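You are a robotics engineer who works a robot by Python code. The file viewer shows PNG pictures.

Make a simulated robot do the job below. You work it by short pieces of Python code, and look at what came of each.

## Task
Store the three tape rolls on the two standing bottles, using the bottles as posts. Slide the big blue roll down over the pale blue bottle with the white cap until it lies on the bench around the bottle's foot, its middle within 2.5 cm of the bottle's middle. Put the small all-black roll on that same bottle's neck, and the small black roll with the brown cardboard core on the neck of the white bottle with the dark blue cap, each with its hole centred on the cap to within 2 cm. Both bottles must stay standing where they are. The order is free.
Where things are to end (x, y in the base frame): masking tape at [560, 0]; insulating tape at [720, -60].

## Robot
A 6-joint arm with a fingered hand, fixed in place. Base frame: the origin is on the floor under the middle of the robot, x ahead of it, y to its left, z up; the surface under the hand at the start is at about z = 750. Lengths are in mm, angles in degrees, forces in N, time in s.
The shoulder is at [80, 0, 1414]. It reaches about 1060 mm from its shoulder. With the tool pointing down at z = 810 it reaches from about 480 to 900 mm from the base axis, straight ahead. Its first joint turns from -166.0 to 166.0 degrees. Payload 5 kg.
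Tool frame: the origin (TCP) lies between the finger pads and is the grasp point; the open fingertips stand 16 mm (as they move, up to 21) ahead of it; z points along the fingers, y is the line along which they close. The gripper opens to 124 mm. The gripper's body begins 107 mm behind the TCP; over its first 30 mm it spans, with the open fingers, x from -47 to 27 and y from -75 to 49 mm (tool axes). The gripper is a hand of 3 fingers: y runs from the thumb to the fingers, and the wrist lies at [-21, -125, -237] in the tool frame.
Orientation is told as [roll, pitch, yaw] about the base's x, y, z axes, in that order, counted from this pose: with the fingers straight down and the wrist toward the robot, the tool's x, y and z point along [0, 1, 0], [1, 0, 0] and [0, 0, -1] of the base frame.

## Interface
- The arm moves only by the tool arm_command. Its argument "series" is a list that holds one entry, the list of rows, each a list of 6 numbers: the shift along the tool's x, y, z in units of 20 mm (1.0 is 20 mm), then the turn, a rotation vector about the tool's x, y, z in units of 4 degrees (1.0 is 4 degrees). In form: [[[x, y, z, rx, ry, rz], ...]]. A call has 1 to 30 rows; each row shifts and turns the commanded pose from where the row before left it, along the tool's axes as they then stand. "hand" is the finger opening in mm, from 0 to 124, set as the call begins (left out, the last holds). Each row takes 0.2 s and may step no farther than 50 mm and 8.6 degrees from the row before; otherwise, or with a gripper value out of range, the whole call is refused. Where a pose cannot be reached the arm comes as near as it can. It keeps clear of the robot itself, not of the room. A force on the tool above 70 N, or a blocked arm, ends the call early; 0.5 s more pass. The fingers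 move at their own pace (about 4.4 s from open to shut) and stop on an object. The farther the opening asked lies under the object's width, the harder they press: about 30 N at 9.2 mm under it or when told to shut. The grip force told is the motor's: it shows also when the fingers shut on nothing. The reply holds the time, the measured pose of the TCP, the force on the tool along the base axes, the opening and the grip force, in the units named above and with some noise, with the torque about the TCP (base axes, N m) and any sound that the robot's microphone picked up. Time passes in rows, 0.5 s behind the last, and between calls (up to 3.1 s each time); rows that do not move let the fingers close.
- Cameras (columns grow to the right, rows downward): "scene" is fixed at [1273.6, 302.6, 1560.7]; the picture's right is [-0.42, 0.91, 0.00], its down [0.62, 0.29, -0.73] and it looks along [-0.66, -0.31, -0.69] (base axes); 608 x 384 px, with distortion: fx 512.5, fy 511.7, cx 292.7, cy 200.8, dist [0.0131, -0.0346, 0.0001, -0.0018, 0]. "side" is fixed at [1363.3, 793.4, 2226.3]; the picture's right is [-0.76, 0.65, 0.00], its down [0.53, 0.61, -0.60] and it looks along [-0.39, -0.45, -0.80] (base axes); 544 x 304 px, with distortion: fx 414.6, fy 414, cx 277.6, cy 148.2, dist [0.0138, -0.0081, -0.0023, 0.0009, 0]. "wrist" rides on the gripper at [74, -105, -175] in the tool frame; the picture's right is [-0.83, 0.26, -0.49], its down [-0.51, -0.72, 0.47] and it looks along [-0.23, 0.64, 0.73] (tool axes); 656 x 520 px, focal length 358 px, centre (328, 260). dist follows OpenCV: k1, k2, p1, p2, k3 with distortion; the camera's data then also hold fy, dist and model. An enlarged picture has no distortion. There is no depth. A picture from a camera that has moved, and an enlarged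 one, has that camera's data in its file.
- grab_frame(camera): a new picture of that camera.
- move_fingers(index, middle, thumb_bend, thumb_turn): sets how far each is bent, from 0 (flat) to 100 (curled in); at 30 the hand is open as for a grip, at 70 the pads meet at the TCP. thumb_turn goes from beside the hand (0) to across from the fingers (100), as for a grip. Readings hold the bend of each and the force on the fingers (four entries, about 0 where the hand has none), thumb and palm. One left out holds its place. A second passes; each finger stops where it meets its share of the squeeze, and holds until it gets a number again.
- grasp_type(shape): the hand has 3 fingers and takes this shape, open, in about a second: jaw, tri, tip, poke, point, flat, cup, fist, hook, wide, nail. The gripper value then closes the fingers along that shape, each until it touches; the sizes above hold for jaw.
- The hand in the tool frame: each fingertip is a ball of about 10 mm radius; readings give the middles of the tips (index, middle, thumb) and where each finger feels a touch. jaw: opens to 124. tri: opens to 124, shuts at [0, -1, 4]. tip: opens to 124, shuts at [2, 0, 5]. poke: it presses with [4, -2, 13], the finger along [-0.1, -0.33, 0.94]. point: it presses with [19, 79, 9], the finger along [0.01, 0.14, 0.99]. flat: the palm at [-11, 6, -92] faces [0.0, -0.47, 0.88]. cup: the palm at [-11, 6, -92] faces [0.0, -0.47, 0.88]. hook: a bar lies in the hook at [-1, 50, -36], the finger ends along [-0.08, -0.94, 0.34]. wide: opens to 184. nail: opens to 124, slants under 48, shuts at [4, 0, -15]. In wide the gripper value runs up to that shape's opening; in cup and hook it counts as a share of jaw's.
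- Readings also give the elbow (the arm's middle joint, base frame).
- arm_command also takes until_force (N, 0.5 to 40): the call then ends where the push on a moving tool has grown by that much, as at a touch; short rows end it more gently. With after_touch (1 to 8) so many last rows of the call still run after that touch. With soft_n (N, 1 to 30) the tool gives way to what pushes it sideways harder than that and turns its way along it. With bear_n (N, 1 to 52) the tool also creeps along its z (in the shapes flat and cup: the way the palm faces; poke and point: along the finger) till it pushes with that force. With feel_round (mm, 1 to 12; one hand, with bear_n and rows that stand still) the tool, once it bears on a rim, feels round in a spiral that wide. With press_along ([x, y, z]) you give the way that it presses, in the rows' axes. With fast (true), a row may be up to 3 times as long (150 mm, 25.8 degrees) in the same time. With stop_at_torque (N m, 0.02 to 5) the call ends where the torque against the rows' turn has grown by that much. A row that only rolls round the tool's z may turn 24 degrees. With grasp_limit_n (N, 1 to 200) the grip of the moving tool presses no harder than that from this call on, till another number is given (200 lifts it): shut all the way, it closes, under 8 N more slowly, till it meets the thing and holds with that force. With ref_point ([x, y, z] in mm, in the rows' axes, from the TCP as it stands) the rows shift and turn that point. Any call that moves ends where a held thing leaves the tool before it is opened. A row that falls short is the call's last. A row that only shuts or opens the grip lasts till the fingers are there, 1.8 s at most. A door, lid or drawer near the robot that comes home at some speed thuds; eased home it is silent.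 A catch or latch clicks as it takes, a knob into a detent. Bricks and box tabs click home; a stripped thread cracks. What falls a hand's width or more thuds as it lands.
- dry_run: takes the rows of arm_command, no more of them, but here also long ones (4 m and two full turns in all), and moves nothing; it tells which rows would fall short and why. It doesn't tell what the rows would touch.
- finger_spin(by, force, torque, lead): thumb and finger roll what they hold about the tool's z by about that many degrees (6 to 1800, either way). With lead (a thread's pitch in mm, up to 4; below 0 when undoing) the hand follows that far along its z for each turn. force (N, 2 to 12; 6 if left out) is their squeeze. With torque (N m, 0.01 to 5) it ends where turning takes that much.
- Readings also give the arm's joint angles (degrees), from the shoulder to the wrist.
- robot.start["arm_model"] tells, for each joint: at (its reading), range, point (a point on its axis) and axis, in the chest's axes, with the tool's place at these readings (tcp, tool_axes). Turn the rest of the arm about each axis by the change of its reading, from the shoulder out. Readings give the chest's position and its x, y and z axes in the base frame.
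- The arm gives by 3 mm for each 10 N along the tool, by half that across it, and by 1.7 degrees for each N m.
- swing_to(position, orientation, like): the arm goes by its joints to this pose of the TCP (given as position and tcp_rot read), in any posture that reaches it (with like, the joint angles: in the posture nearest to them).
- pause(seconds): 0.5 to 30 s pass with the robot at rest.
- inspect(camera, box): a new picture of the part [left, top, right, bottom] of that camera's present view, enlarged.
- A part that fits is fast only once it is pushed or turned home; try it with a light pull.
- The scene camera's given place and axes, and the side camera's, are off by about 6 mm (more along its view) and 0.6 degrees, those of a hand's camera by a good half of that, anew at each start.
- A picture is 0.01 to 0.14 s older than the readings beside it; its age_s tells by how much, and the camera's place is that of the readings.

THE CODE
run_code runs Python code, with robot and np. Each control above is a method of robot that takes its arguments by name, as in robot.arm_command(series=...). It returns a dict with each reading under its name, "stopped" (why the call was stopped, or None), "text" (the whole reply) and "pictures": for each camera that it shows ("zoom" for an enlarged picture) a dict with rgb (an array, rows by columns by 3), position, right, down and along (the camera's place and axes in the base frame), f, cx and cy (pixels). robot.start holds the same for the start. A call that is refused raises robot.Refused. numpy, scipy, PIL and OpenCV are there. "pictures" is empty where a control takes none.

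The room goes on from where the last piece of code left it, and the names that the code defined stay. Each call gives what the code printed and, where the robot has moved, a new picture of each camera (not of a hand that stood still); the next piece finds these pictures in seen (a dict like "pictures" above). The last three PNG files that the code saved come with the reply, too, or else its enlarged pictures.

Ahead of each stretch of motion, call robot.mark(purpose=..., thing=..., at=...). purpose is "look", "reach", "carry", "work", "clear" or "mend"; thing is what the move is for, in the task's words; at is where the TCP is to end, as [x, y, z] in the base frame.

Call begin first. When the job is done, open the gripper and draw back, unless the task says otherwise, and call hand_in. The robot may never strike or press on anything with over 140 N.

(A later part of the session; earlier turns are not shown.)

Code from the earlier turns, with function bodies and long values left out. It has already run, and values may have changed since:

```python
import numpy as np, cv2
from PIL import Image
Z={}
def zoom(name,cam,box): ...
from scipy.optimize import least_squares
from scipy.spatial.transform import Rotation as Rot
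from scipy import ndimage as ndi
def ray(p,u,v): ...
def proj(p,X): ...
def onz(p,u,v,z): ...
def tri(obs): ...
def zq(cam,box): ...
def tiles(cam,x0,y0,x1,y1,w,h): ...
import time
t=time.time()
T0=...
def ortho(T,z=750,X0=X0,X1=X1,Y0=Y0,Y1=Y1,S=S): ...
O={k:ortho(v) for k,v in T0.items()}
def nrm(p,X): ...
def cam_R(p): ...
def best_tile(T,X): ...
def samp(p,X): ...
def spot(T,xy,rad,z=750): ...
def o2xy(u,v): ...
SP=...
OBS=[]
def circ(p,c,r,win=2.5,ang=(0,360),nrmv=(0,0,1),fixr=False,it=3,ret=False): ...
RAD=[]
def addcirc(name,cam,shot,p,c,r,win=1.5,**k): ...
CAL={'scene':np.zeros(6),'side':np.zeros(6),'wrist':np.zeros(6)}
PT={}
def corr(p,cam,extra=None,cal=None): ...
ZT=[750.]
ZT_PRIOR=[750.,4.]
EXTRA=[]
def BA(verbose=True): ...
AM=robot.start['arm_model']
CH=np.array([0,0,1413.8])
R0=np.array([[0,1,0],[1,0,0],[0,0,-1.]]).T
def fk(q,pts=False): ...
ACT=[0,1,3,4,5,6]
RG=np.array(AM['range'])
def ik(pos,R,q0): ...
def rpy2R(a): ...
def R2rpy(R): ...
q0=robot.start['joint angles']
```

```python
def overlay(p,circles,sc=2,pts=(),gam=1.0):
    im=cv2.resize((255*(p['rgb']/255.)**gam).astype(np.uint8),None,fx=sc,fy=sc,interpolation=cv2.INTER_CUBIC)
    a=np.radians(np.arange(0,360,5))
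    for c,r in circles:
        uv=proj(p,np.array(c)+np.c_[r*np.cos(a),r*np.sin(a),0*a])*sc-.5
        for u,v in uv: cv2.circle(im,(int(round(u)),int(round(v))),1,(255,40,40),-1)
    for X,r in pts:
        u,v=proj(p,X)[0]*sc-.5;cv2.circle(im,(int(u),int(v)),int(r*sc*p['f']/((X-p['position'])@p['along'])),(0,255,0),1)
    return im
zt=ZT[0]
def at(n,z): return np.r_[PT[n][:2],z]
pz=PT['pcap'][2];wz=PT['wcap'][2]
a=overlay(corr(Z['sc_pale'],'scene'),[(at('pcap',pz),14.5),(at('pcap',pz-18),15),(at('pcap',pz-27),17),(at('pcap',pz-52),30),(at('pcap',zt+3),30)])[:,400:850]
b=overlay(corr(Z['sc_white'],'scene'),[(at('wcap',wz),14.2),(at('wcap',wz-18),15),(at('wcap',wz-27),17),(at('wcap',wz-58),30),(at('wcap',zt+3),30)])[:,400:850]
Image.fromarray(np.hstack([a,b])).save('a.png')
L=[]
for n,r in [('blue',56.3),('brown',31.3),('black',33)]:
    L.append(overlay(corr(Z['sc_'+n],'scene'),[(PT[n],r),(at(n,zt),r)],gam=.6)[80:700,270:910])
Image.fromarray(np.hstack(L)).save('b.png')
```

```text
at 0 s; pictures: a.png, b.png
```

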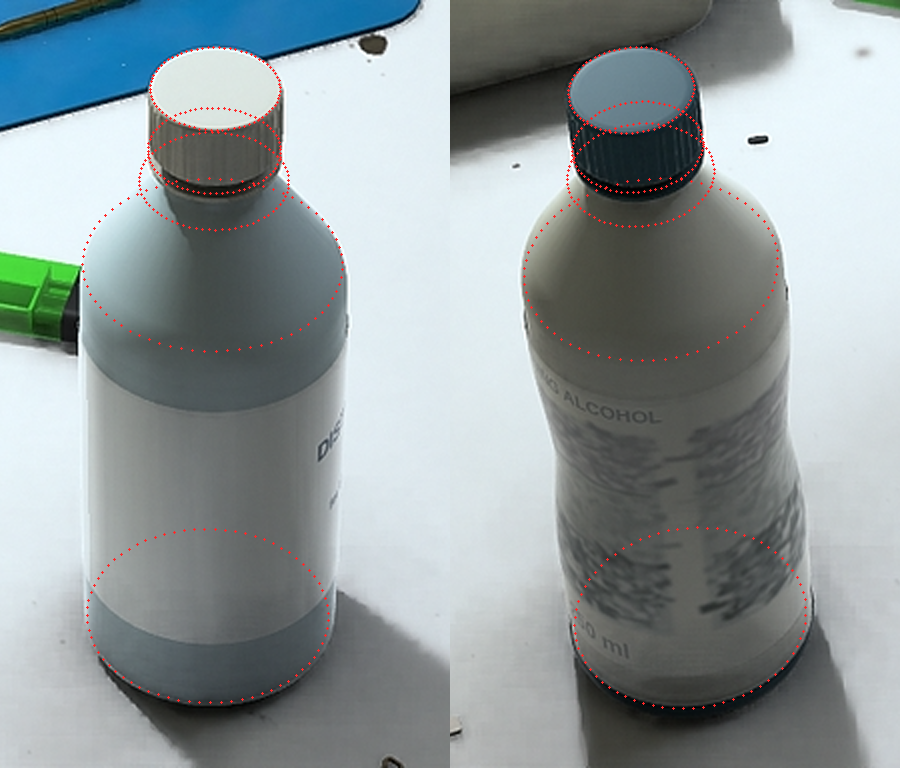

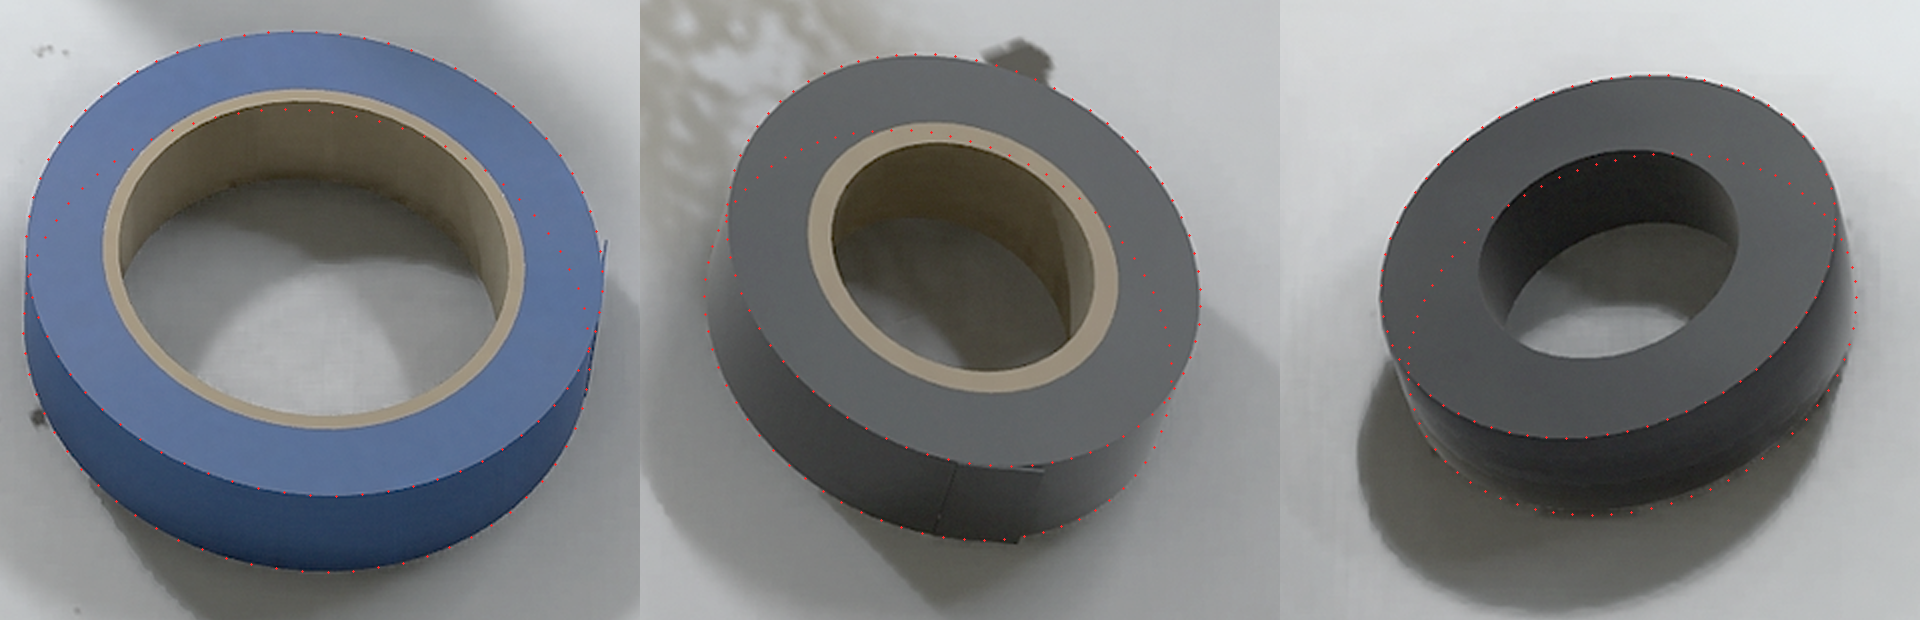

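```python
from scipy.spatial.transform import Slerp
ST=dict(robot.start)
def pose(): return np.array(ST['position'],float),rpy2R(ST['tcp_rot'])
def show(r,more=False):
    ks=['clock','stopped','position','tcp_rot','ft_force','ft_torque','opening','grip_force','finger forces','fingertips','joint angles']
    print(r['text'] if more else {k:r.get(k) for k in ks})
    ex={k:v for k,v in r.items() if k not in robot.start}
    if ex and not more: print(ex)
def plan(wps,v=35.,w=6.,blend=40.,ease=3,start=None):
    p0,Rs=start or pose()
    P=[p0]+[np.array(a[0],float) for a in wps];Rr=[Rs]
    for a in wps: Rr.append(Rr[-1] if a[1] is None else rpy2R(a[1]))
    T=[0.]
    for i in range(len(wps)):
        vi=wps[i][2] if len(wps[i])>2 else v
        T.append(T[-1]+max(np.linalg.norm(P[i+1]-P[i])/vi,np.degrees(Rot.from_matrix(Rr[i].T@Rr[i+1]).magnitude())/w,1e-3))
    dt=.02;t=np.linspace(0,T[-1],max(int(T[-1]/dt),2))
    X=np.stack([np.interp(t,T,[p[k] for p in P]) for k in range(3)],1)
    RV=(Rot.from_matrix(Rs).inv()*Slerp(T,Rot.from_matrix(Rr))(t)).as_rotvec()
    Y=np.c_[X,RV];n=max(int(ease/dt),1)
    Y=np.r_[np.repeat(Y[:1],n,0),Y,np.repeat(Y[-1:],n,0)]
    Y=np.stack([np.convolve(Y[:,k],np.ones(n)/n,'valid') for k in range(6)],1)
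    N=max(int(np.ceil(T[-1]+ease)),1);s=np.linspace(0,len(Y)-1,N+1)
    Y=np.stack([np.interp(s,np.arange(len(Y)),Y[:,k]) for k in range(6)],1)
    poses=[(y[:3],Rs@Rot.from_rotvec(y[3:]).as_matrix()) for y in Y];rows=[]
    for (a,A),(b,B) in zip(poses[:-1],poses[1:]):
        rows.append([float(x) for x in np.r_[A.T@(b-a)/20,np.degrees(Rot.from_matrix(A.T@B).as_rotvec())/4]])
    return rows,poses
def run(rows,more=False,**k):
    global ST
    r=robot.arm_command(series=[rows],**k);ST=r;show(r,more);return r
GB=[-45,-2.5,0];RB=rpy2R(GB)
print('tips rel',[(RB@t).round(1) for t in np.array(ST['fingertips'])])
rows,poses=plan([([697,145,835],GB)])
print(len(rows));print(robot.dry_run(series=[rows])['text'])
rows2,_=plan([([697,145,775],GB),([690,140,965],None),([560,8,975],None),([560,8,775],None)],v=45,w=8,ease=1)
print(len(rows2));print(robot.dry_run(series=[rows2])['text'])
for p,R in poses: print(p.round(0),R2rpy(R).round(0))
```

```text
tips rel [array([71.2,  3.8, -6.8]), array([ 71.4, -15.4,  11. ]), array([-72. ,  -1.7,  -4.3])]
12
every row is in reach
fingertips at the last pose, as now bent (base frame): [[770.0, 150.0, 828.0], [770.0, 131.0, 845.0], [626.0, 145.0, 829.0]]
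22
every row is in reach
fingertips at the last pose, as now bent (base frame): [[632.0, 13.0, 768.0], [632.0, -5.0, 785.0], [489.0, 8.0, 769.0]]
[ 744.   13. 1103.] [-0.  0.  0.]
[ 743.   15. 1099.] [-1.  0.  0.]
[ 740.   22. 1084.] [-3. -0.  0.]
[ 736.   34. 1060.] [-7. -0. -0.]
[ 731.   49. 1030.] [-12.  -1.  -0.]
[726.  64. 999.] [-17.  -1.  -0.]
[720.  79. 969.] [-23.  -1.  -0.]
[715.  94. 939.] [-28.  -1.  -0.]
[710. 109. 909.] [-33.  -2.  -0.]
[705. 124. 879.] [-38.  -2.  -0.]
[700. 135. 854.] [-42.  -2.  -0.]
[698. 143. 840.] [-44.  -2.  -0.]
[697. 145. 835.] [-45.  -2.  -0.]
at 0 s; pictures: scene, wrist, side
```

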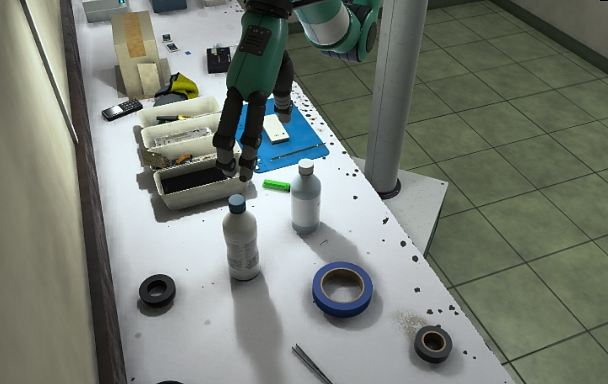

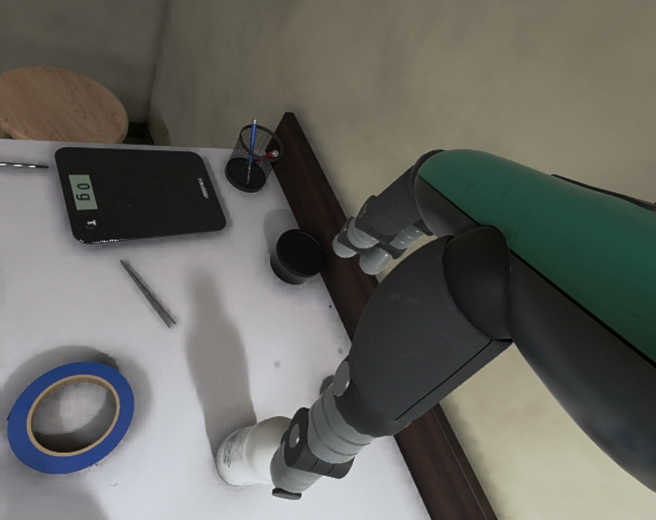

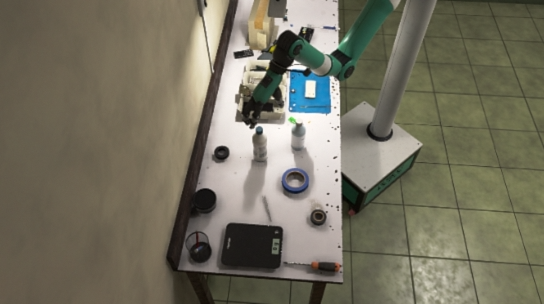

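```python
robot.mark(purpose='reach',thing='big blue roll',at=[697,145,772])
rows,poses=plan([([697,144,850],GB),([697,144,820],None)])
r=run(rows,hand=124,more=True)
```

```text
clock: 3.0
position: [698.1, 145.9, 818.6]
tcp_rot: [-45.2, -2.5, 0.0]
ft_force: [-0.4, 0.2, -0.6]
ft_torque: [0.02, 0.0, -0.02]
opening: 123.6
grip_force: 0.1
shape: jaw
bend: [30.0, 30.0, 30.0, 97.0]
finger forces: [0.0, 0.1, 0.0, 0.0, 0.0, 0.0]
fingertips: [[9.7, 70.8, 4.3], [-16.5, 71.8, 5.3], [-0.4, -72.1, 2.0]]
joint angles: [-31.6, 23.7, 0.0, 64.1, -56.9, -75.1, 25.9]
elbow: [254.3, 108.2, 1049.7]
joints allow a turn about the tool's z of: [40.0, -100.0]
chest position: [-0.2, 0.4, 1412.8]
chest axes: [[1.0, 0.0002, -0.0001], [-0.0002, 1.0, -0.0001], [0.0001, 0.0001, 1.0]]
at 3 s; pictures: scene, wrist, side
```

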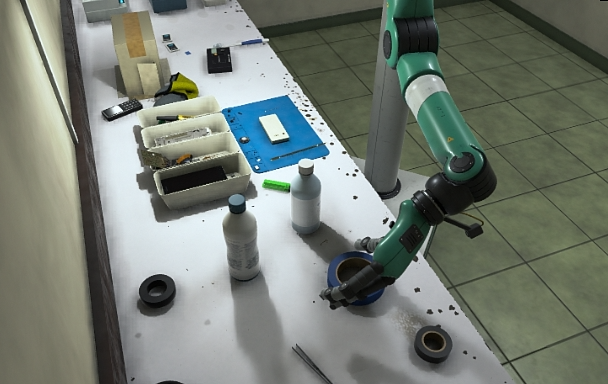

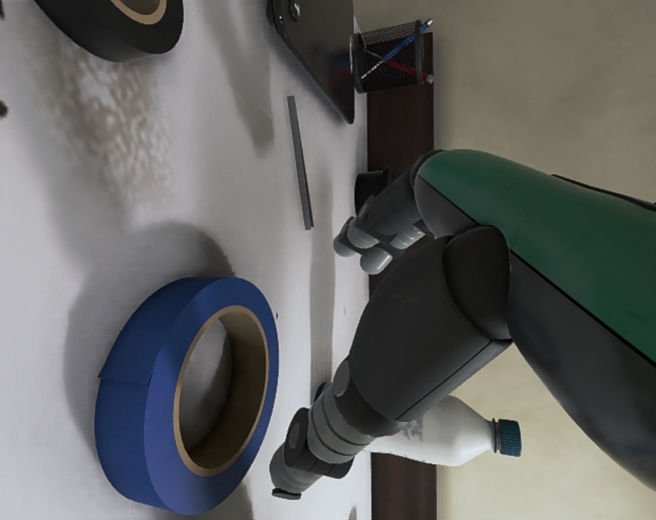

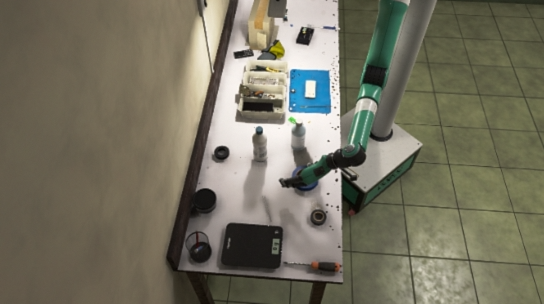

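```python
POSE={0:(np.array(robot.start['position']),rpy2R(robot.start['tcp_rot'])),1:pose()}
zoom('w1_blue','wrist',[80,265,400,520])
zoom('w1_cap','wrist',[450,390,560,480])
zoom('sc1_hand','scene',[310,215,440,320])
zoom('sd1_hand','side',[265,145,355,200])
p=Z['w1_blue'];print(circ(p,PT['blue'],41.3,win=2),circ(p,PT['blue'],38.2,win=2))
P1,R1=pose();tips=[(P1+R1@np.array(t),10) for t in ST['fingertips']]
a=overlay(corr(p,'wrist'),[(PT['blue'],41.3),(PT['blue'],56.3),(at('blue',zt),56.3)],pts=tips)
b=overlay(corr(Z['w1_cap'],'wrist'),[(PT['wcap'],14.15)])
Image.fromarray(np.hstack([a[:,:1000],b[:,300:1000]])).save('a.png')
Image.fromarray(overlay(corr(Z['sc1_hand'],'scene'),[(PT['blue'],41.3)],pts=tips,gam=.6)).save('b.png')
Image.fromarray(overlay(corr(Z['sd1_hand'],'side'),[(PT['blue'],41.3)],pts=tips,gam=.6)).save('c.png')
```

```text
w1_blue (520, 656, 3) {'position': array([589.6, 321.4, 884.4]), 'right': array([ 0.22, -0.24,  0.95]), 'down': array([-0.72, -0.69, -0.01]), 'along': array([ 0.66, -0.68, -0.33]), 'f': 731.1, 'cx': 507.5, 'cy': -10.2, 'age_s': 0.028}
w1_cap (520, 656, 3) {'position': array([589.6, 321.4, 884.4]), 'right': array([ 0.22, -0.24,  0.95]), 'down': array([-0.72, -0.69, -0.01]), 'along': array([ 0.66, -0.68, -0.33]), 'f': 2071.4, 'cx': -694.7, 'cy': -751.1, 'age_s': 0.028}
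sc1_hand (384, 608, 3) {'position': array([1273.6,  302.6, 1560.7]), 'right': array([-0.42,  0.91,  0.  ]), 'down': array([ 0.62,  0.29, -0.73]), 'along': array([-0.66, -0.31, -0.69]), 'f': 1872.6, 'cx': 3.1, 'cy': -52.1, 'age_s': 0.116}
sd1_hand (307, 544, 3) {'position': array([1363.3,  793.4, 2226.3]), 'right': array([-0.76,  0.65,  0.  ]), 'down': array([ 0.53,  0.61, -0.6 ]), 'along': array([-0.39, -0.45, -0.8 ]), 'f': 2311.8, 'cx': 91.4, 'cy': 17.7, 'age_s': 0.091}
(array([697.66, 139.84, 775.92]), np.float64(41.73), np.float64(0.49)) (array([696.78, 139.68, 775.92]), np.float64(38.26), np.float64(0.56))
at 3 s; pictures: a.png, b.png, c.png
```

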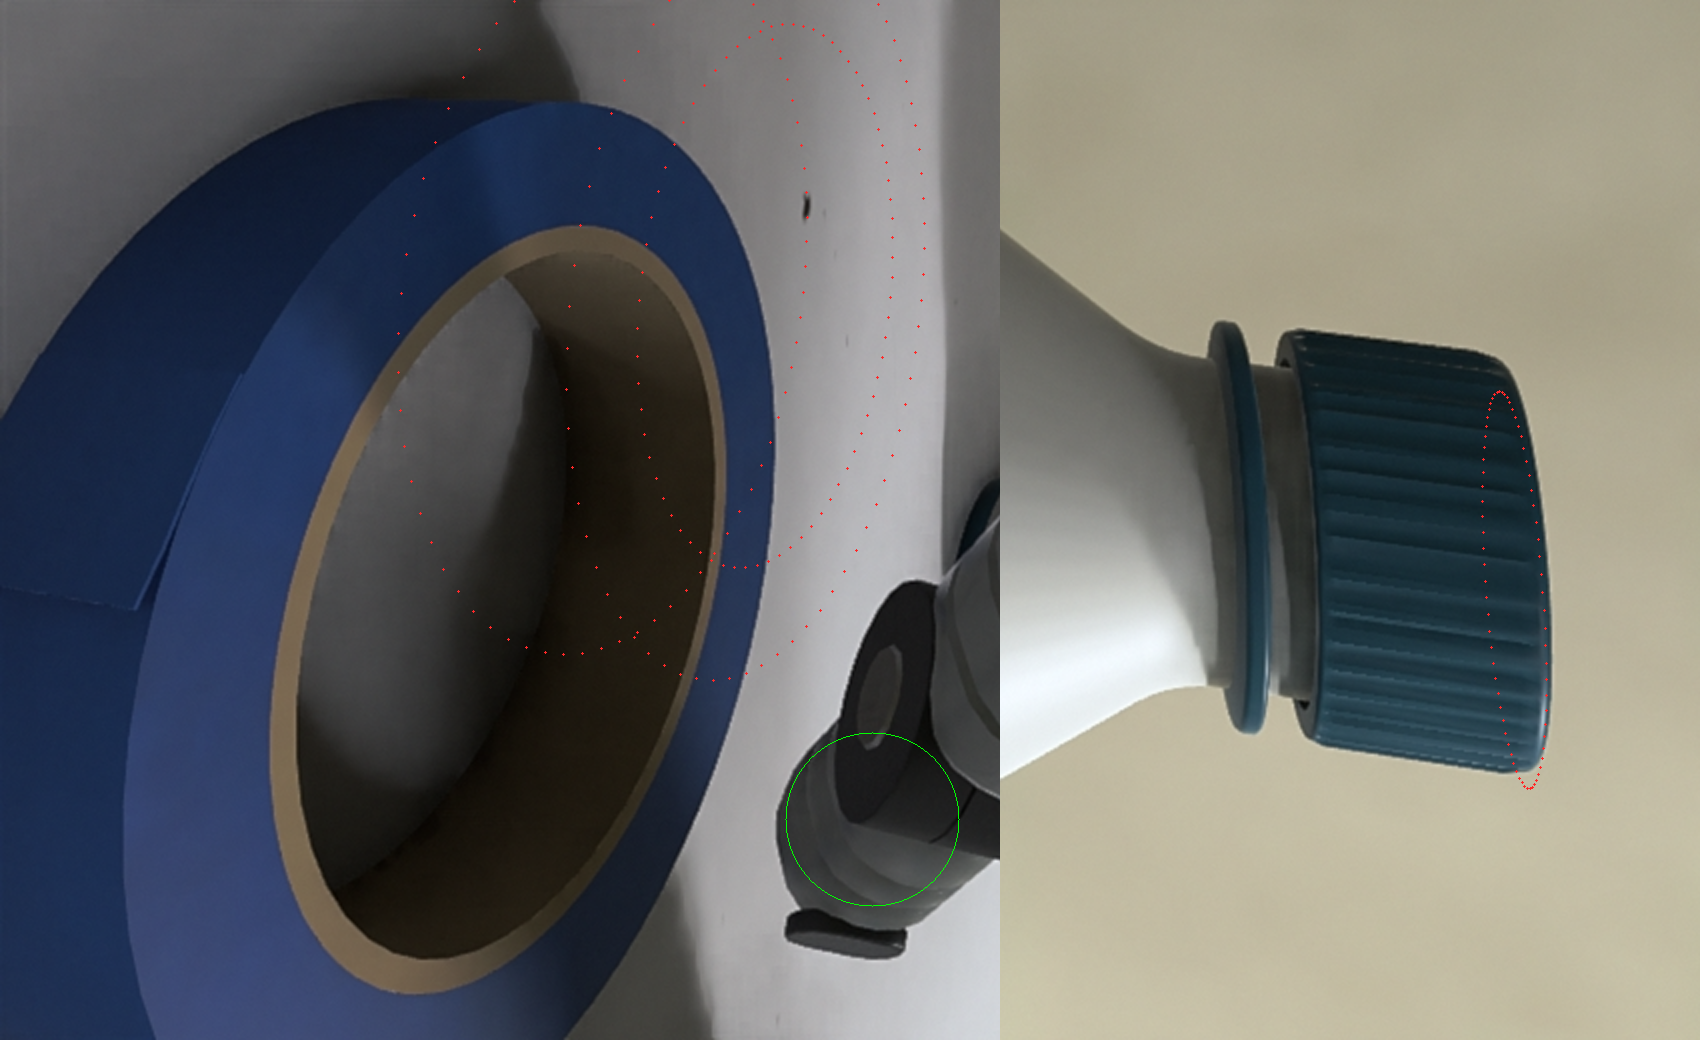

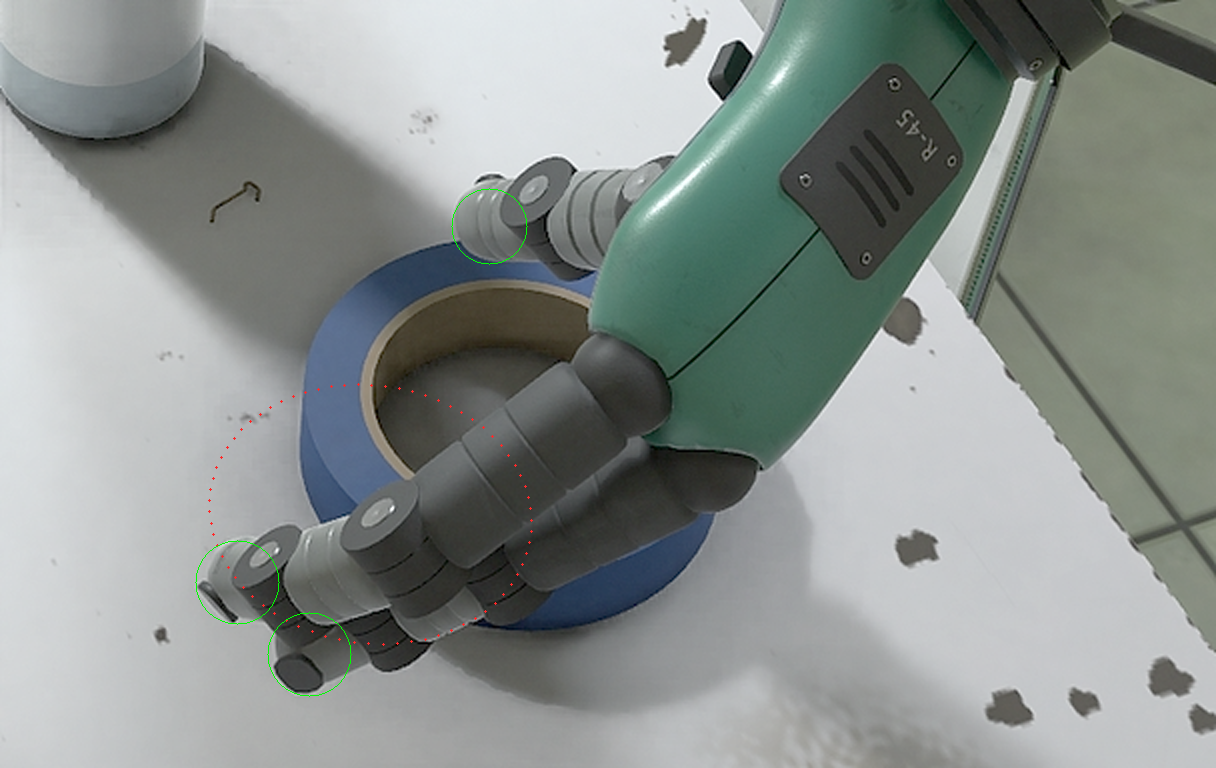

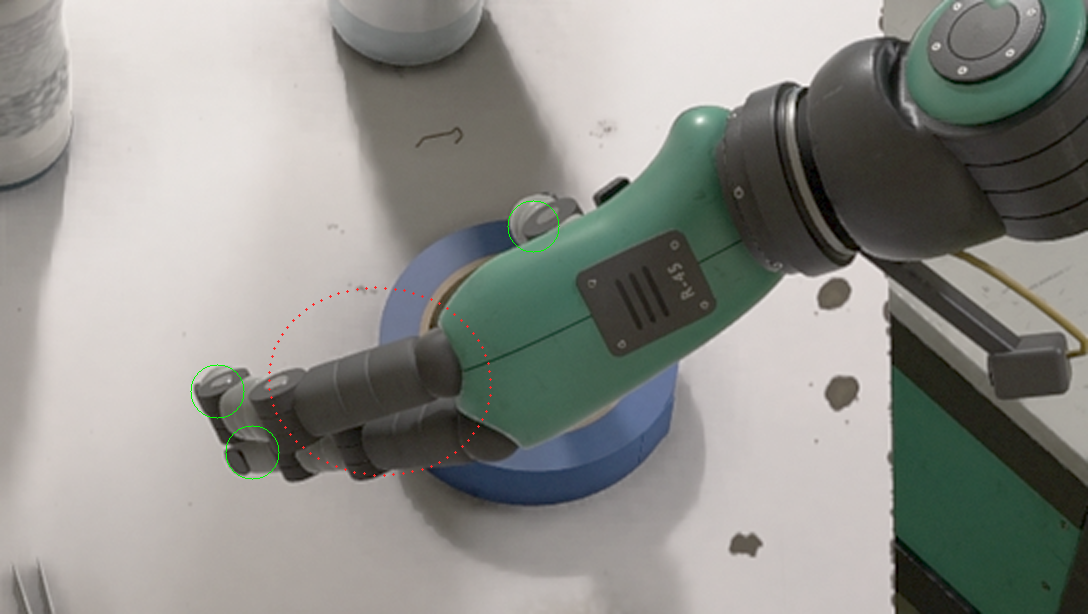

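```python
def zoom_at(name,cam,X,half,save=False):
    p=robot.grab_frame(camera=cam)['pictures'][cam]
    pc=corr(p,cam);u,v=proj(pc,X)[0];s=half*p['f']/((X-pc['position'])@pc['along'])
    H,W=p['rgb'].shape[:2]
    box=[max(0,u-s*W/H),max(0,v-s),min(W,u+s*W/H),min(H,v+s)]
    q=zq(cam,np.round(box));Z[name]=q
    if save: Image.fromarray(q['rgb']).save(name+'.png')
    return q
pw=corr(zoom('w1_blue','wrist',[80,265,400,520]),'wrist')
pts=np.array([onz(pw,u/2,v/2,775.9) for u,v in [(580,226),(726,480),(415,993),(270,750),(400,360),(655,740)]])
q=least_squares(lambda q:np.hypot(pts[:,0]-q[0],pts[:,1]-q[1])-q[2],[660,160,41]).x;print(q)
cw=circ(pw,[q[0],q[1],775.9],q[2],win=1.5);print('wrist',cw,circ(pw,cw[0],38.2,win=1.5),circ(pw,cw[0],56.3,win=1.5))
ps=corr(zoom_at('s1_blue','scene',cw[0],70),'scene');print('scene',circ(ps,cw[0],41.26,win=2.5,ang=(180,310),fixr=True))
Image.fromarray(overlay(ps,[(cw[0],41.3),(cw[0],56.3)],gam=.6)).save('b.png')
Image.fromarray(overlay(pw,[(cw[0],cw[1]),(cw[0],56.3),(np.r_[cw[0][:2],zt],38.2)],gam=.6)).save('a.png')
RR={'brown':20.55,'black':32.98,'pcap':14.47,'wcap':14.15}
def recheck(names):
    for n in names:
        for cam in ('scene','side'):
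            p=corr(zoom_at('t',cam,PT[n],50),cam);print(n,cam,PT[n].round(1),circ(p,PT[n],RR[n],win=1.5))
recheck(RR)
```

```text
w1_blue (520, 656, 3) {'position': array([589.6, 321.4, 884.4]), 'right': array([ 0.22, -0.24,  0.95]), 'down': array([-0.72, -0.69, -0.01]), 'along': array([ 0.66, -0.68, -0.33]), 'f': 731.1, 'cx': 507.5, 'cy': -10.2, 'age_s': 0.028}
[639.62 168.43  40.24]
wrist (array([640.77, 168.68, 775.9 ]), np.float64(39.81), np.float64(0.66)) (array([639.48, 167.59, 775.9 ]), np.float64(38.07), np.float64(0.99)) (array([639.47, 167.69, 775.9 ]), np.float64(56.03), np.float64(0.82))
scene (array([643.54, 167.27, 775.9 ]), np.float64(41.26), np.float64(0.38))
brown scene [740.8 324.6 769.8] (array([740.85, 324.58, 769.78]), np.float64(20.46), np.float64(1.0))
brown side [740.8 324.6 769.8] (array([740.95, 324.62, 769.78]), np.float64(20.51), np.float64(1.0))
black scene [ 843.9 -177.6  769.9] (array([ 843.96, -177.68,  769.9 ]), np.float64(33.0), np.float64(0.89))
black side [ 843.9 -177.6  769.9] (array([ 843.79, -177.8 ,  769.9 ]), np.float64(32.98), np.float64(0.91))
pcap scene [559.6   3.1 922.4] (array([559.53,   3.03, 922.42]), np.float64(14.5), np.float64(0.88))
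pcap side [559.6   3.1 922.4] (array([559.6 ,   2.89, 922.42]), np.float64(14.44), np.float64(0.82))
wcap scene [723.3 -57.3 942.1] (array([723.3 , -57.36, 942.12]), np.float64(13.99), np.float64(1.0))
wcap side [723.3 -57.3 942.1] (array([723.21, -57.68, 942.12]), np.float64(14.26), np.float64(0.82))
at 3 s; pictures: w1_blue.png, b.png, a.png
```

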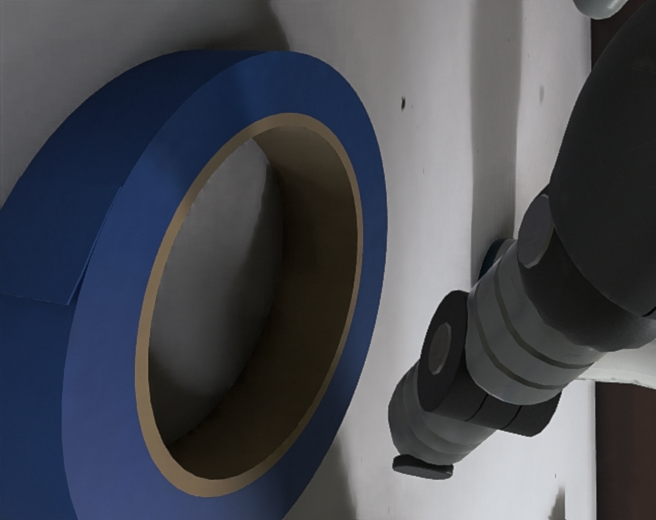

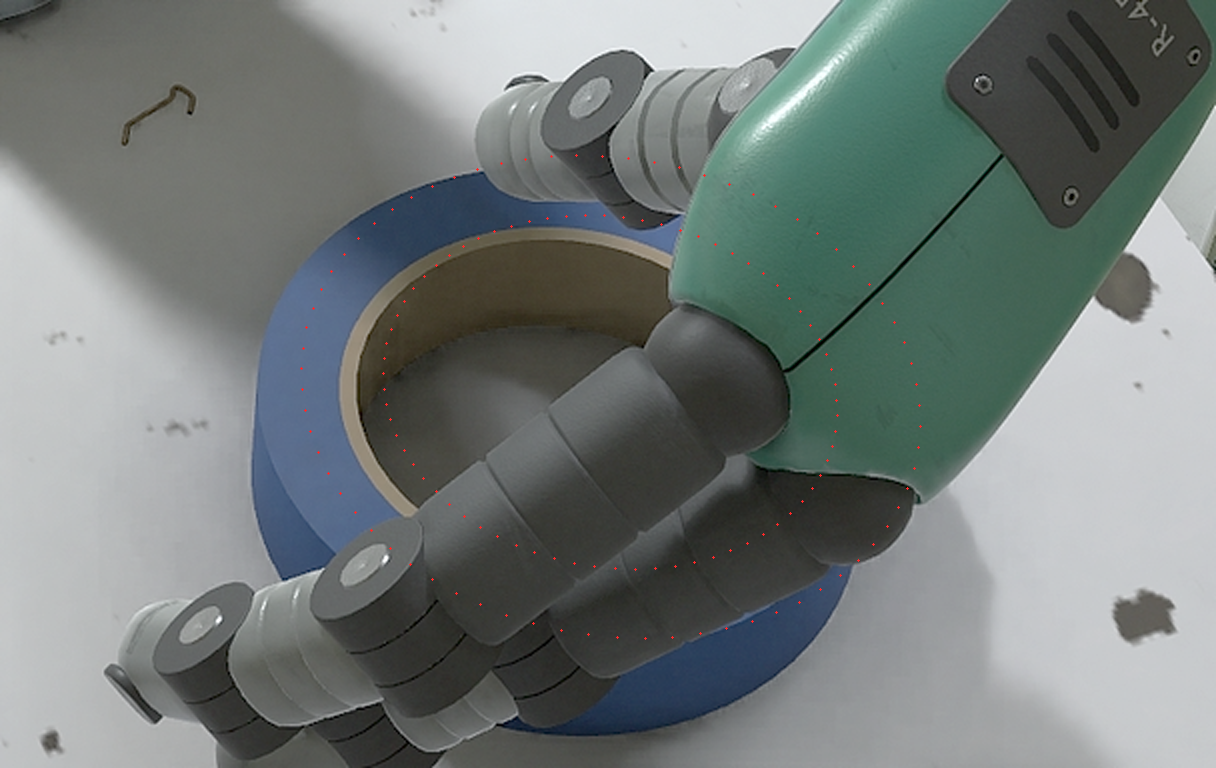

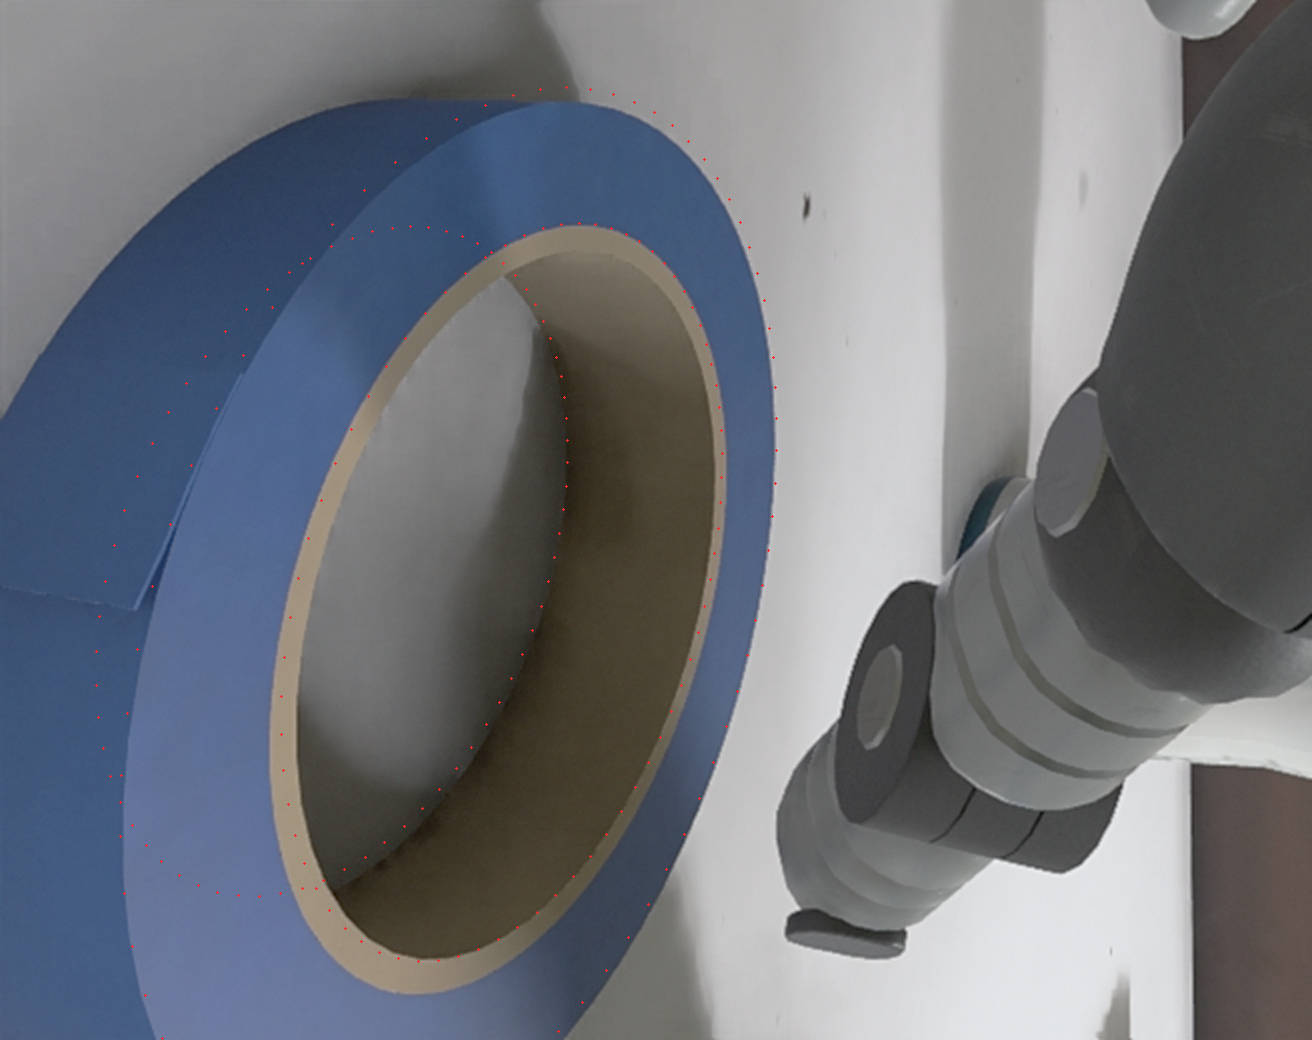

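```python
def fit2d(p,uvs,z,sc=2):
    pts=np.array([onz(p,u/sc,v/sc,z) for u,v in uvs]);return pts
ps0=Z['s1_blue'];pts=fit2d(ps0,[(540,228),(440,247),(365,310),(340,385),(360,460),(660,252)],775.9)
q=least_squares(lambda q:np.hypot(pts[:,0]-q[0],pts[:,1]-q[1])-41.7,[640,160]).x
for ang in [(165,325)]:
    print(circ(ps0,[*q,775.9],41.7,win=1.2,ang=ang),circ(ps0,[*q,775.9],38.6,win=1.2,ang=ang),circ(ps0,[*q,775.9],38.62,win=1.2,ang=ang,fixr=True))
cs=circ(ps0,[*q,775.9],38.62,win=1.2,ang=(165,325),fixr=True)[0]
u,v=proj(ps0,cs)[0];print('scene corrected',onz(corr(ps0,'scene'),u,v,775.9))
T1={'wrist':tiles('wrist',0,0,400,520,220,174),'scene':tiles('scene',230,170,520,384,152,96)}
Ow=ortho([corr(p,'wrist') for p in T1['wrist']],z=zt,X0=550,X1=1050,Y0=-200,Y1=400)
Os=ortho([corr(p,'scene') for p in T1['scene']+T0['scene'][:0]],z=zt,X0=550,X1=1050,Y0=-200,Y1=400)
Image.fromarray(Ow).save('a.png');Image.fromarray(Os).save('b.png')
print({k:v.round(1) for k,v in PT.items() if k.startswith('s_')})
```

```text
(array([639.4 , 159.88, 775.9 ]), np.float64(42.04), np.float64(0.98)) (array([639.38, 159.83, 775.9 ]), np.float64(38.9), np.float64(0.96)) (array([639.25, 159.52, 775.9 ]), np.float64(38.62), np.float64(0.98))
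scene corrected [646.77 162.35 775.9 ]
{'s_a': array([434.1,  73.8, 750.7]), 's_b': array([535. , 172.4, 750.7]), 's_c': array([526.5, 212.7, 750.7]), 's_d': array([556.1, 246. , 750.7]), 's_e': array([631.1, 269.8, 750.7]), 's_f': array([670.4, 303.9, 750.7]), 's_g': array([660.6, 320.6, 750.7]), 's_h': array([727.4, 379.7, 750.7]), 's_i': array([731.1, 396.3, 750.7]), 's_j': array([ 794.6, -110.2,  750.7]), 's_k': array([859.9, -59.6, 750.7]), 's_l': array([ 934.3, -158.7,  750.7]), 's_m': array([1005.8, -114.7,  750.7]), 's_n': array([ 686.2, -264.4,  750.7]), 's_o': array([ 509.5, -115. ,  750.7]), 's_p': array([580.6, 154.6, 750.7]), 's_q': array([652.2,  65.2, 750.7]), 's_r': array([842.3,  16. , 750.7])}
at 3 s; pictures: a.png, b.png
```

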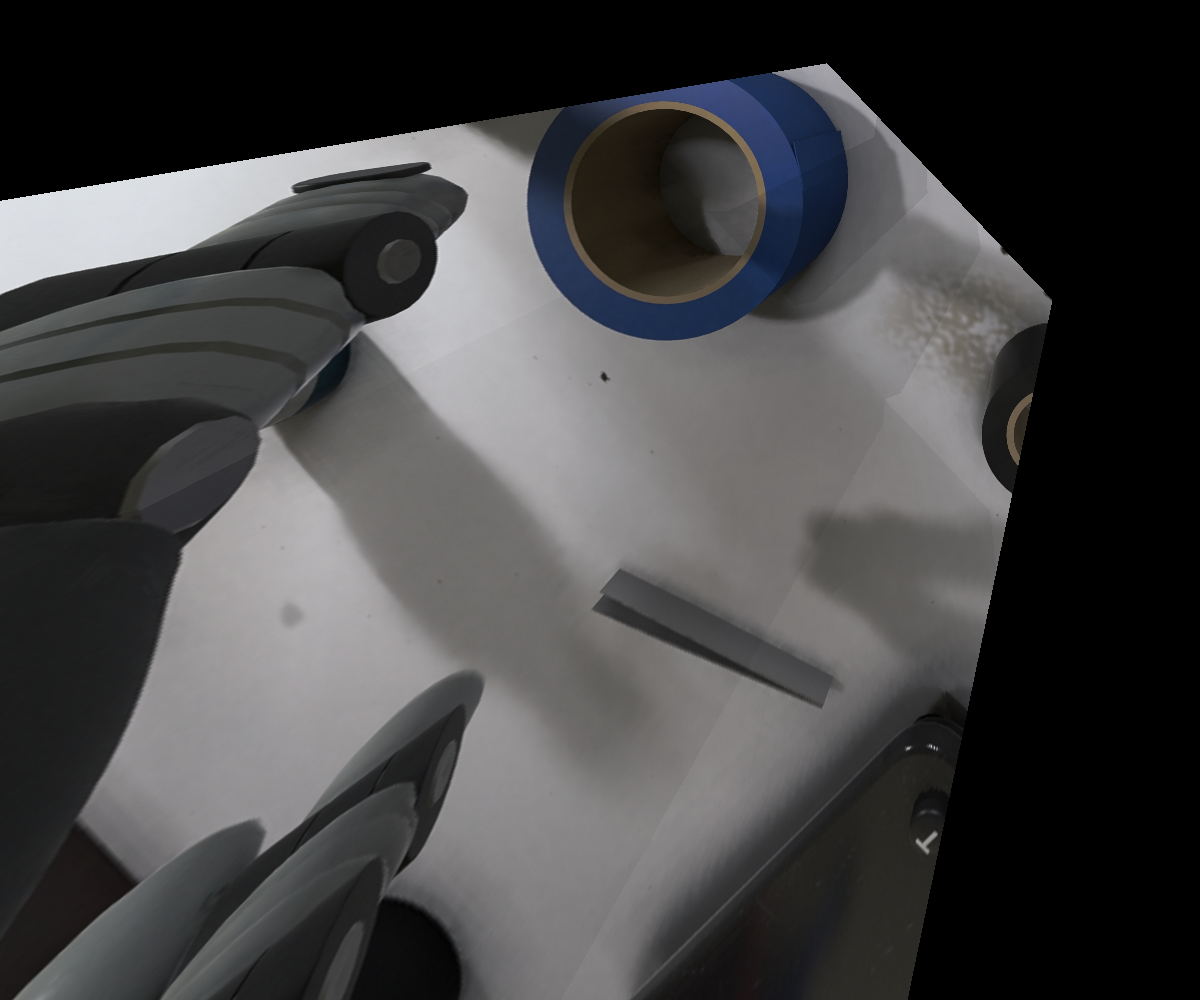

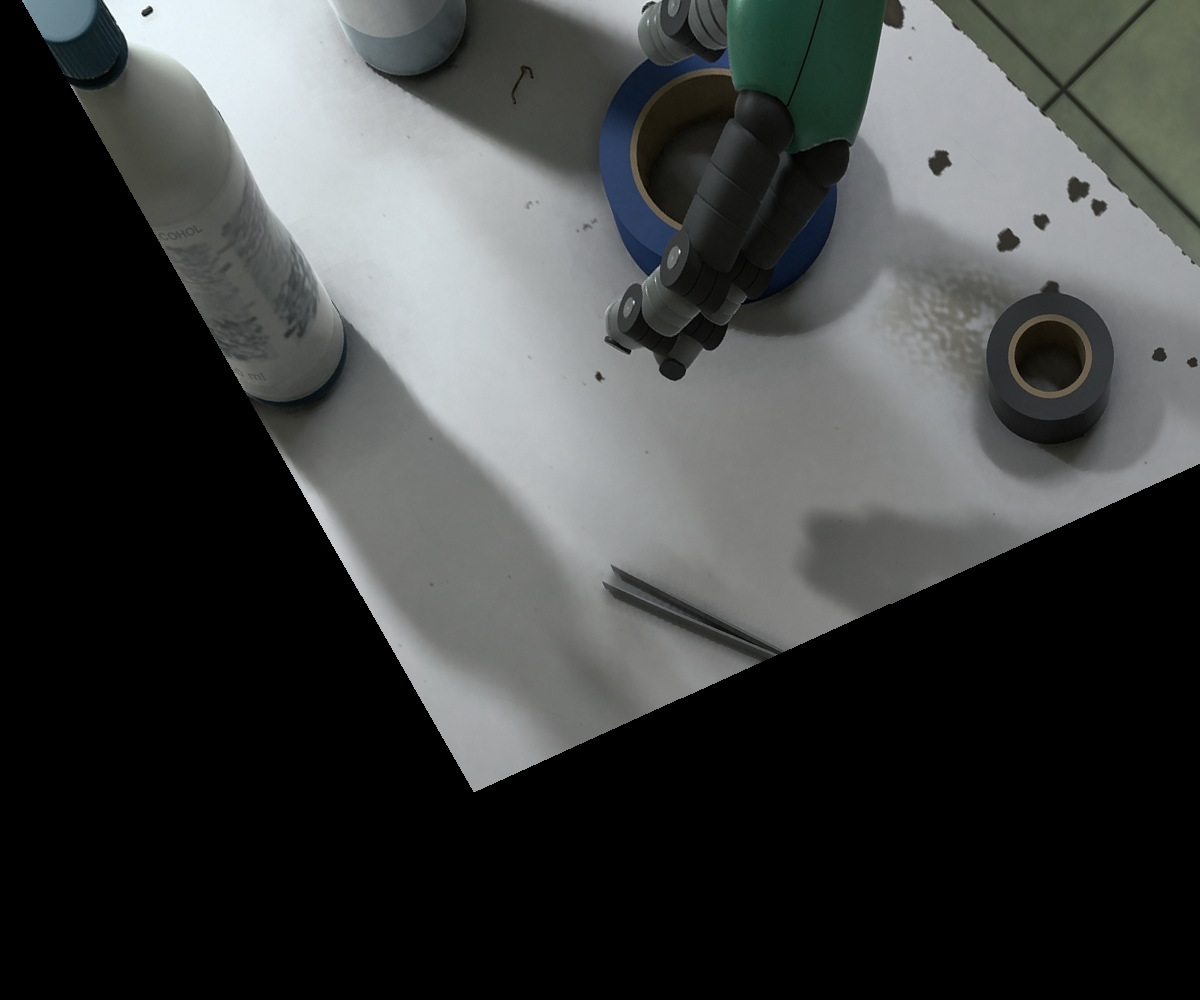

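```python
ST=robot.pause(seconds=1.0);show(ST)
for cam in ('scene','wrist'):
    Image.fromarray(robot.grab_frame(camera=cam)['pictures'][cam]['rgb']).save(cam+'.png')
```

```text
{'clock': 4.3, 'stopped': None, 'position': [698.0, 145.7, 818.7], 'tcp_rot': [-45.1, -2.5, -0.1], 'ft_force': [-0.3, -0.2, 0.3], 'ft_torque': [0.02, 0.02, -0.02], 'opening': 123.6, 'grip_force': 0.0, 'finger forces': [0.0, 0.0, 0.0, 0.0, 0.0, 0.1], 'fingertips': [[9.7, 70.8, 4.3], [-16.5, 71.8, 5.3], [-0.4, -72.1, 2.0]], 'joint angles': [-31.6, 23.6, 0.0, 64.3, -56.8, -75.1, 25.8]}
{'mean force': [0.07, 0.13, -0.22]}
at 4 s; pictures: scene, wrist, side, scene.png, wrist.png
```

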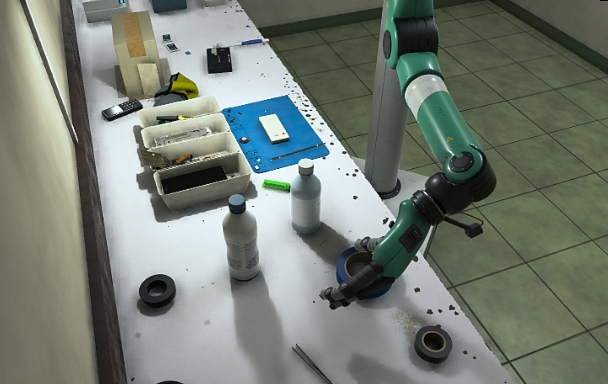

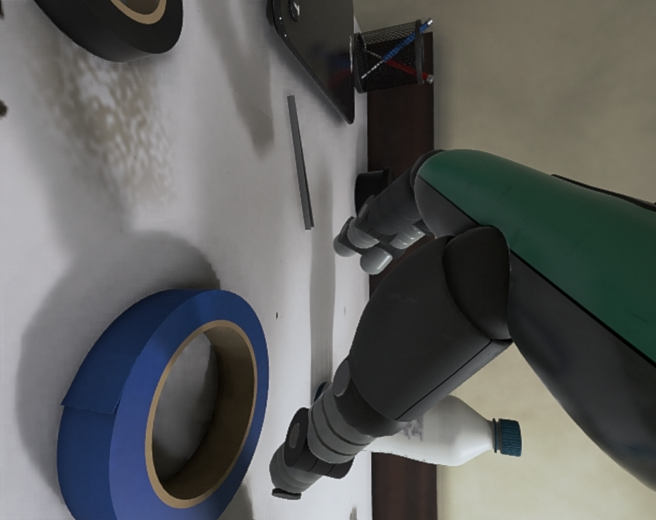

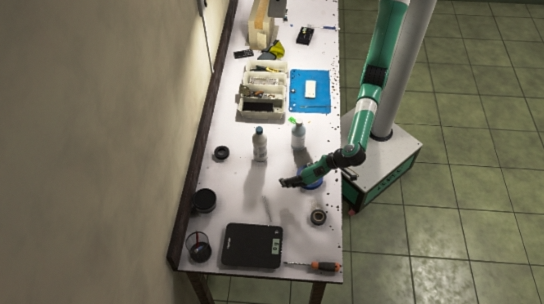

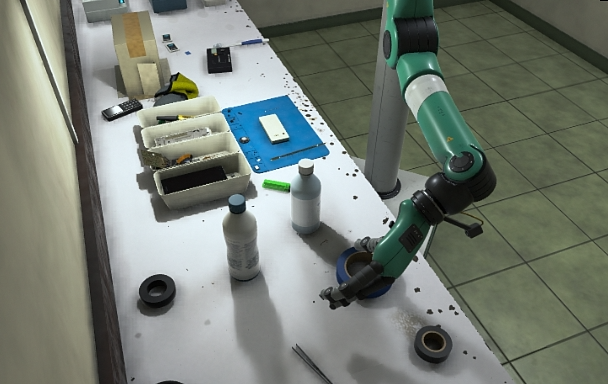

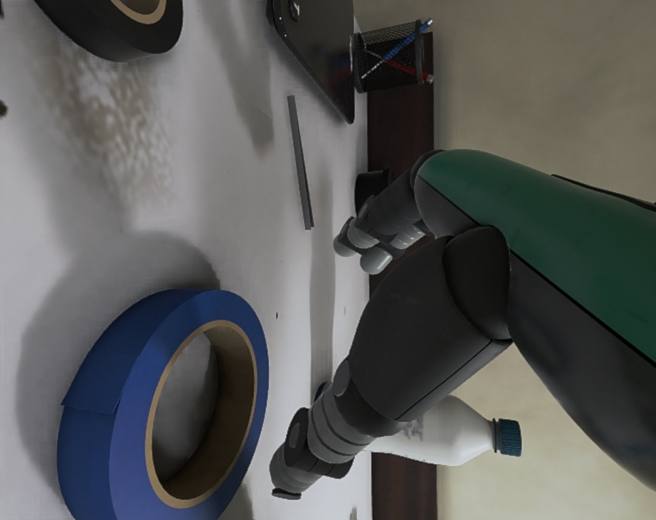

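```python
POSE[1]=pose()
pw0=zq('wrist',[50,280,350,520]);pw=corr(pw0,'wrist');pf=corr(seen['wrist'],'wrist')
pts=np.array([onz(pf,u,v,775.9) for u,v in [(220,320),(257,390),(188,507),(145,450),(170,358),(242,462)]])
q=least_squares(lambda q:np.hypot(pts[:,0]-q[0],pts[:,1]-q[1])-q[2],[660,160,41]).x;print(q)
cw=circ(pw,[q[0],q[1],775.9],41.1,win=1.2);print('wrist',pw0['age_s'],cw,circ(pw,cw[0],38.1,win=1.2))
ps0=zoom_at('s1_blue','scene',cw[0],70);ps=corr(ps0,'scene');print('scene',ps0['age_s'],circ(ps,cw[0],41.26,win=2,ang=(190,330),fixr=True))
T1={'wrist':tiles('wrist',180,200,400,400,110,87),'scene':tiles('scene',230,270,400,384,114,72)}
Image.fromarray(overlay(ps,[(cw[0],41.3),(cw[0],56.3)],gam=.6)).save('b.png')
def addspot(name,cam,shot,T,xy,rad):
    Tc=[corr(p,cam) for p in T];p,c=spot(Tc,xy,rad,z=ZT[0]);p0=T[[i for i,a in enumerate(Tc) if a is p][0]]
    OBS.append((name,cam,shot,p0,nrm(p,c)[0],0.3/np.linalg.norm(c-p['position'])));print(name,cam,c.round(1))
def addc(name,cam,shot,p0,c,r,rad=True,sig=.15,**k):
    p=corr(p0,cam);c,r,q=circ(p,c,r,**k);d=np.linalg.norm(c-p['position'])
    OBS.append((name,cam,shot,p0,nrm(p,c)[0],sig/d))
    if rad: RAD.append((name,cam,shot,p0,r/(p['position'][2]-c[2])))
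    PT.setdefault(name,c);print(name,cam,c,r,q)
g=lambda u,v:(550+v/2,-200+u/2)
for n,rad,uw,us in [('s_t',6,(604,376),(599,376)),('s_u',3,(652,451),(646,452)),('s_v',3,(535,357),(529,357)),('s_r',3,(440,581),None),('s_k',11,(291,614),None)]:
    addspot(n,'wrist',1,T1['wrist'],g(*uw),rad)
    if us: addspot(n,'scene',0,T1['scene'],g(*us),rad)
addc('blue2','wrist',1,pw0,cw[0],41.1,win=1.2)
```

```text
[639.25 166.05  42.24]
wrist 0.024 (array([639.47, 167.42, 775.9 ]), np.float64(41.21), np.float64(1.0)) (array([639.44, 167.45, 775.9 ]), np.float64(38.08), np.float64(0.97))
scene 0.113 (array([638.74, 166.03, 775.9 ]), np.float64(41.26), np.float64(0.99))
s_t wrist [738.4 101.5 750.7]
s_t scene [738.3  99.6 750.7]
s_u wrist [775.9 125.4 750.7]
s_u scene [776.  123.5 750.7]
s_v wrist [728.7  67.  750.7]
s_v scene [728.7  65.  750.7]
s_r wrist [840.9  18.9 750.7]
s_k wrist [857.8 -55.7 750.7]
blue2 wrist [639.47 167.42 775.9 ] 41.21 1.0
at 4 s; pictures: b.png
```

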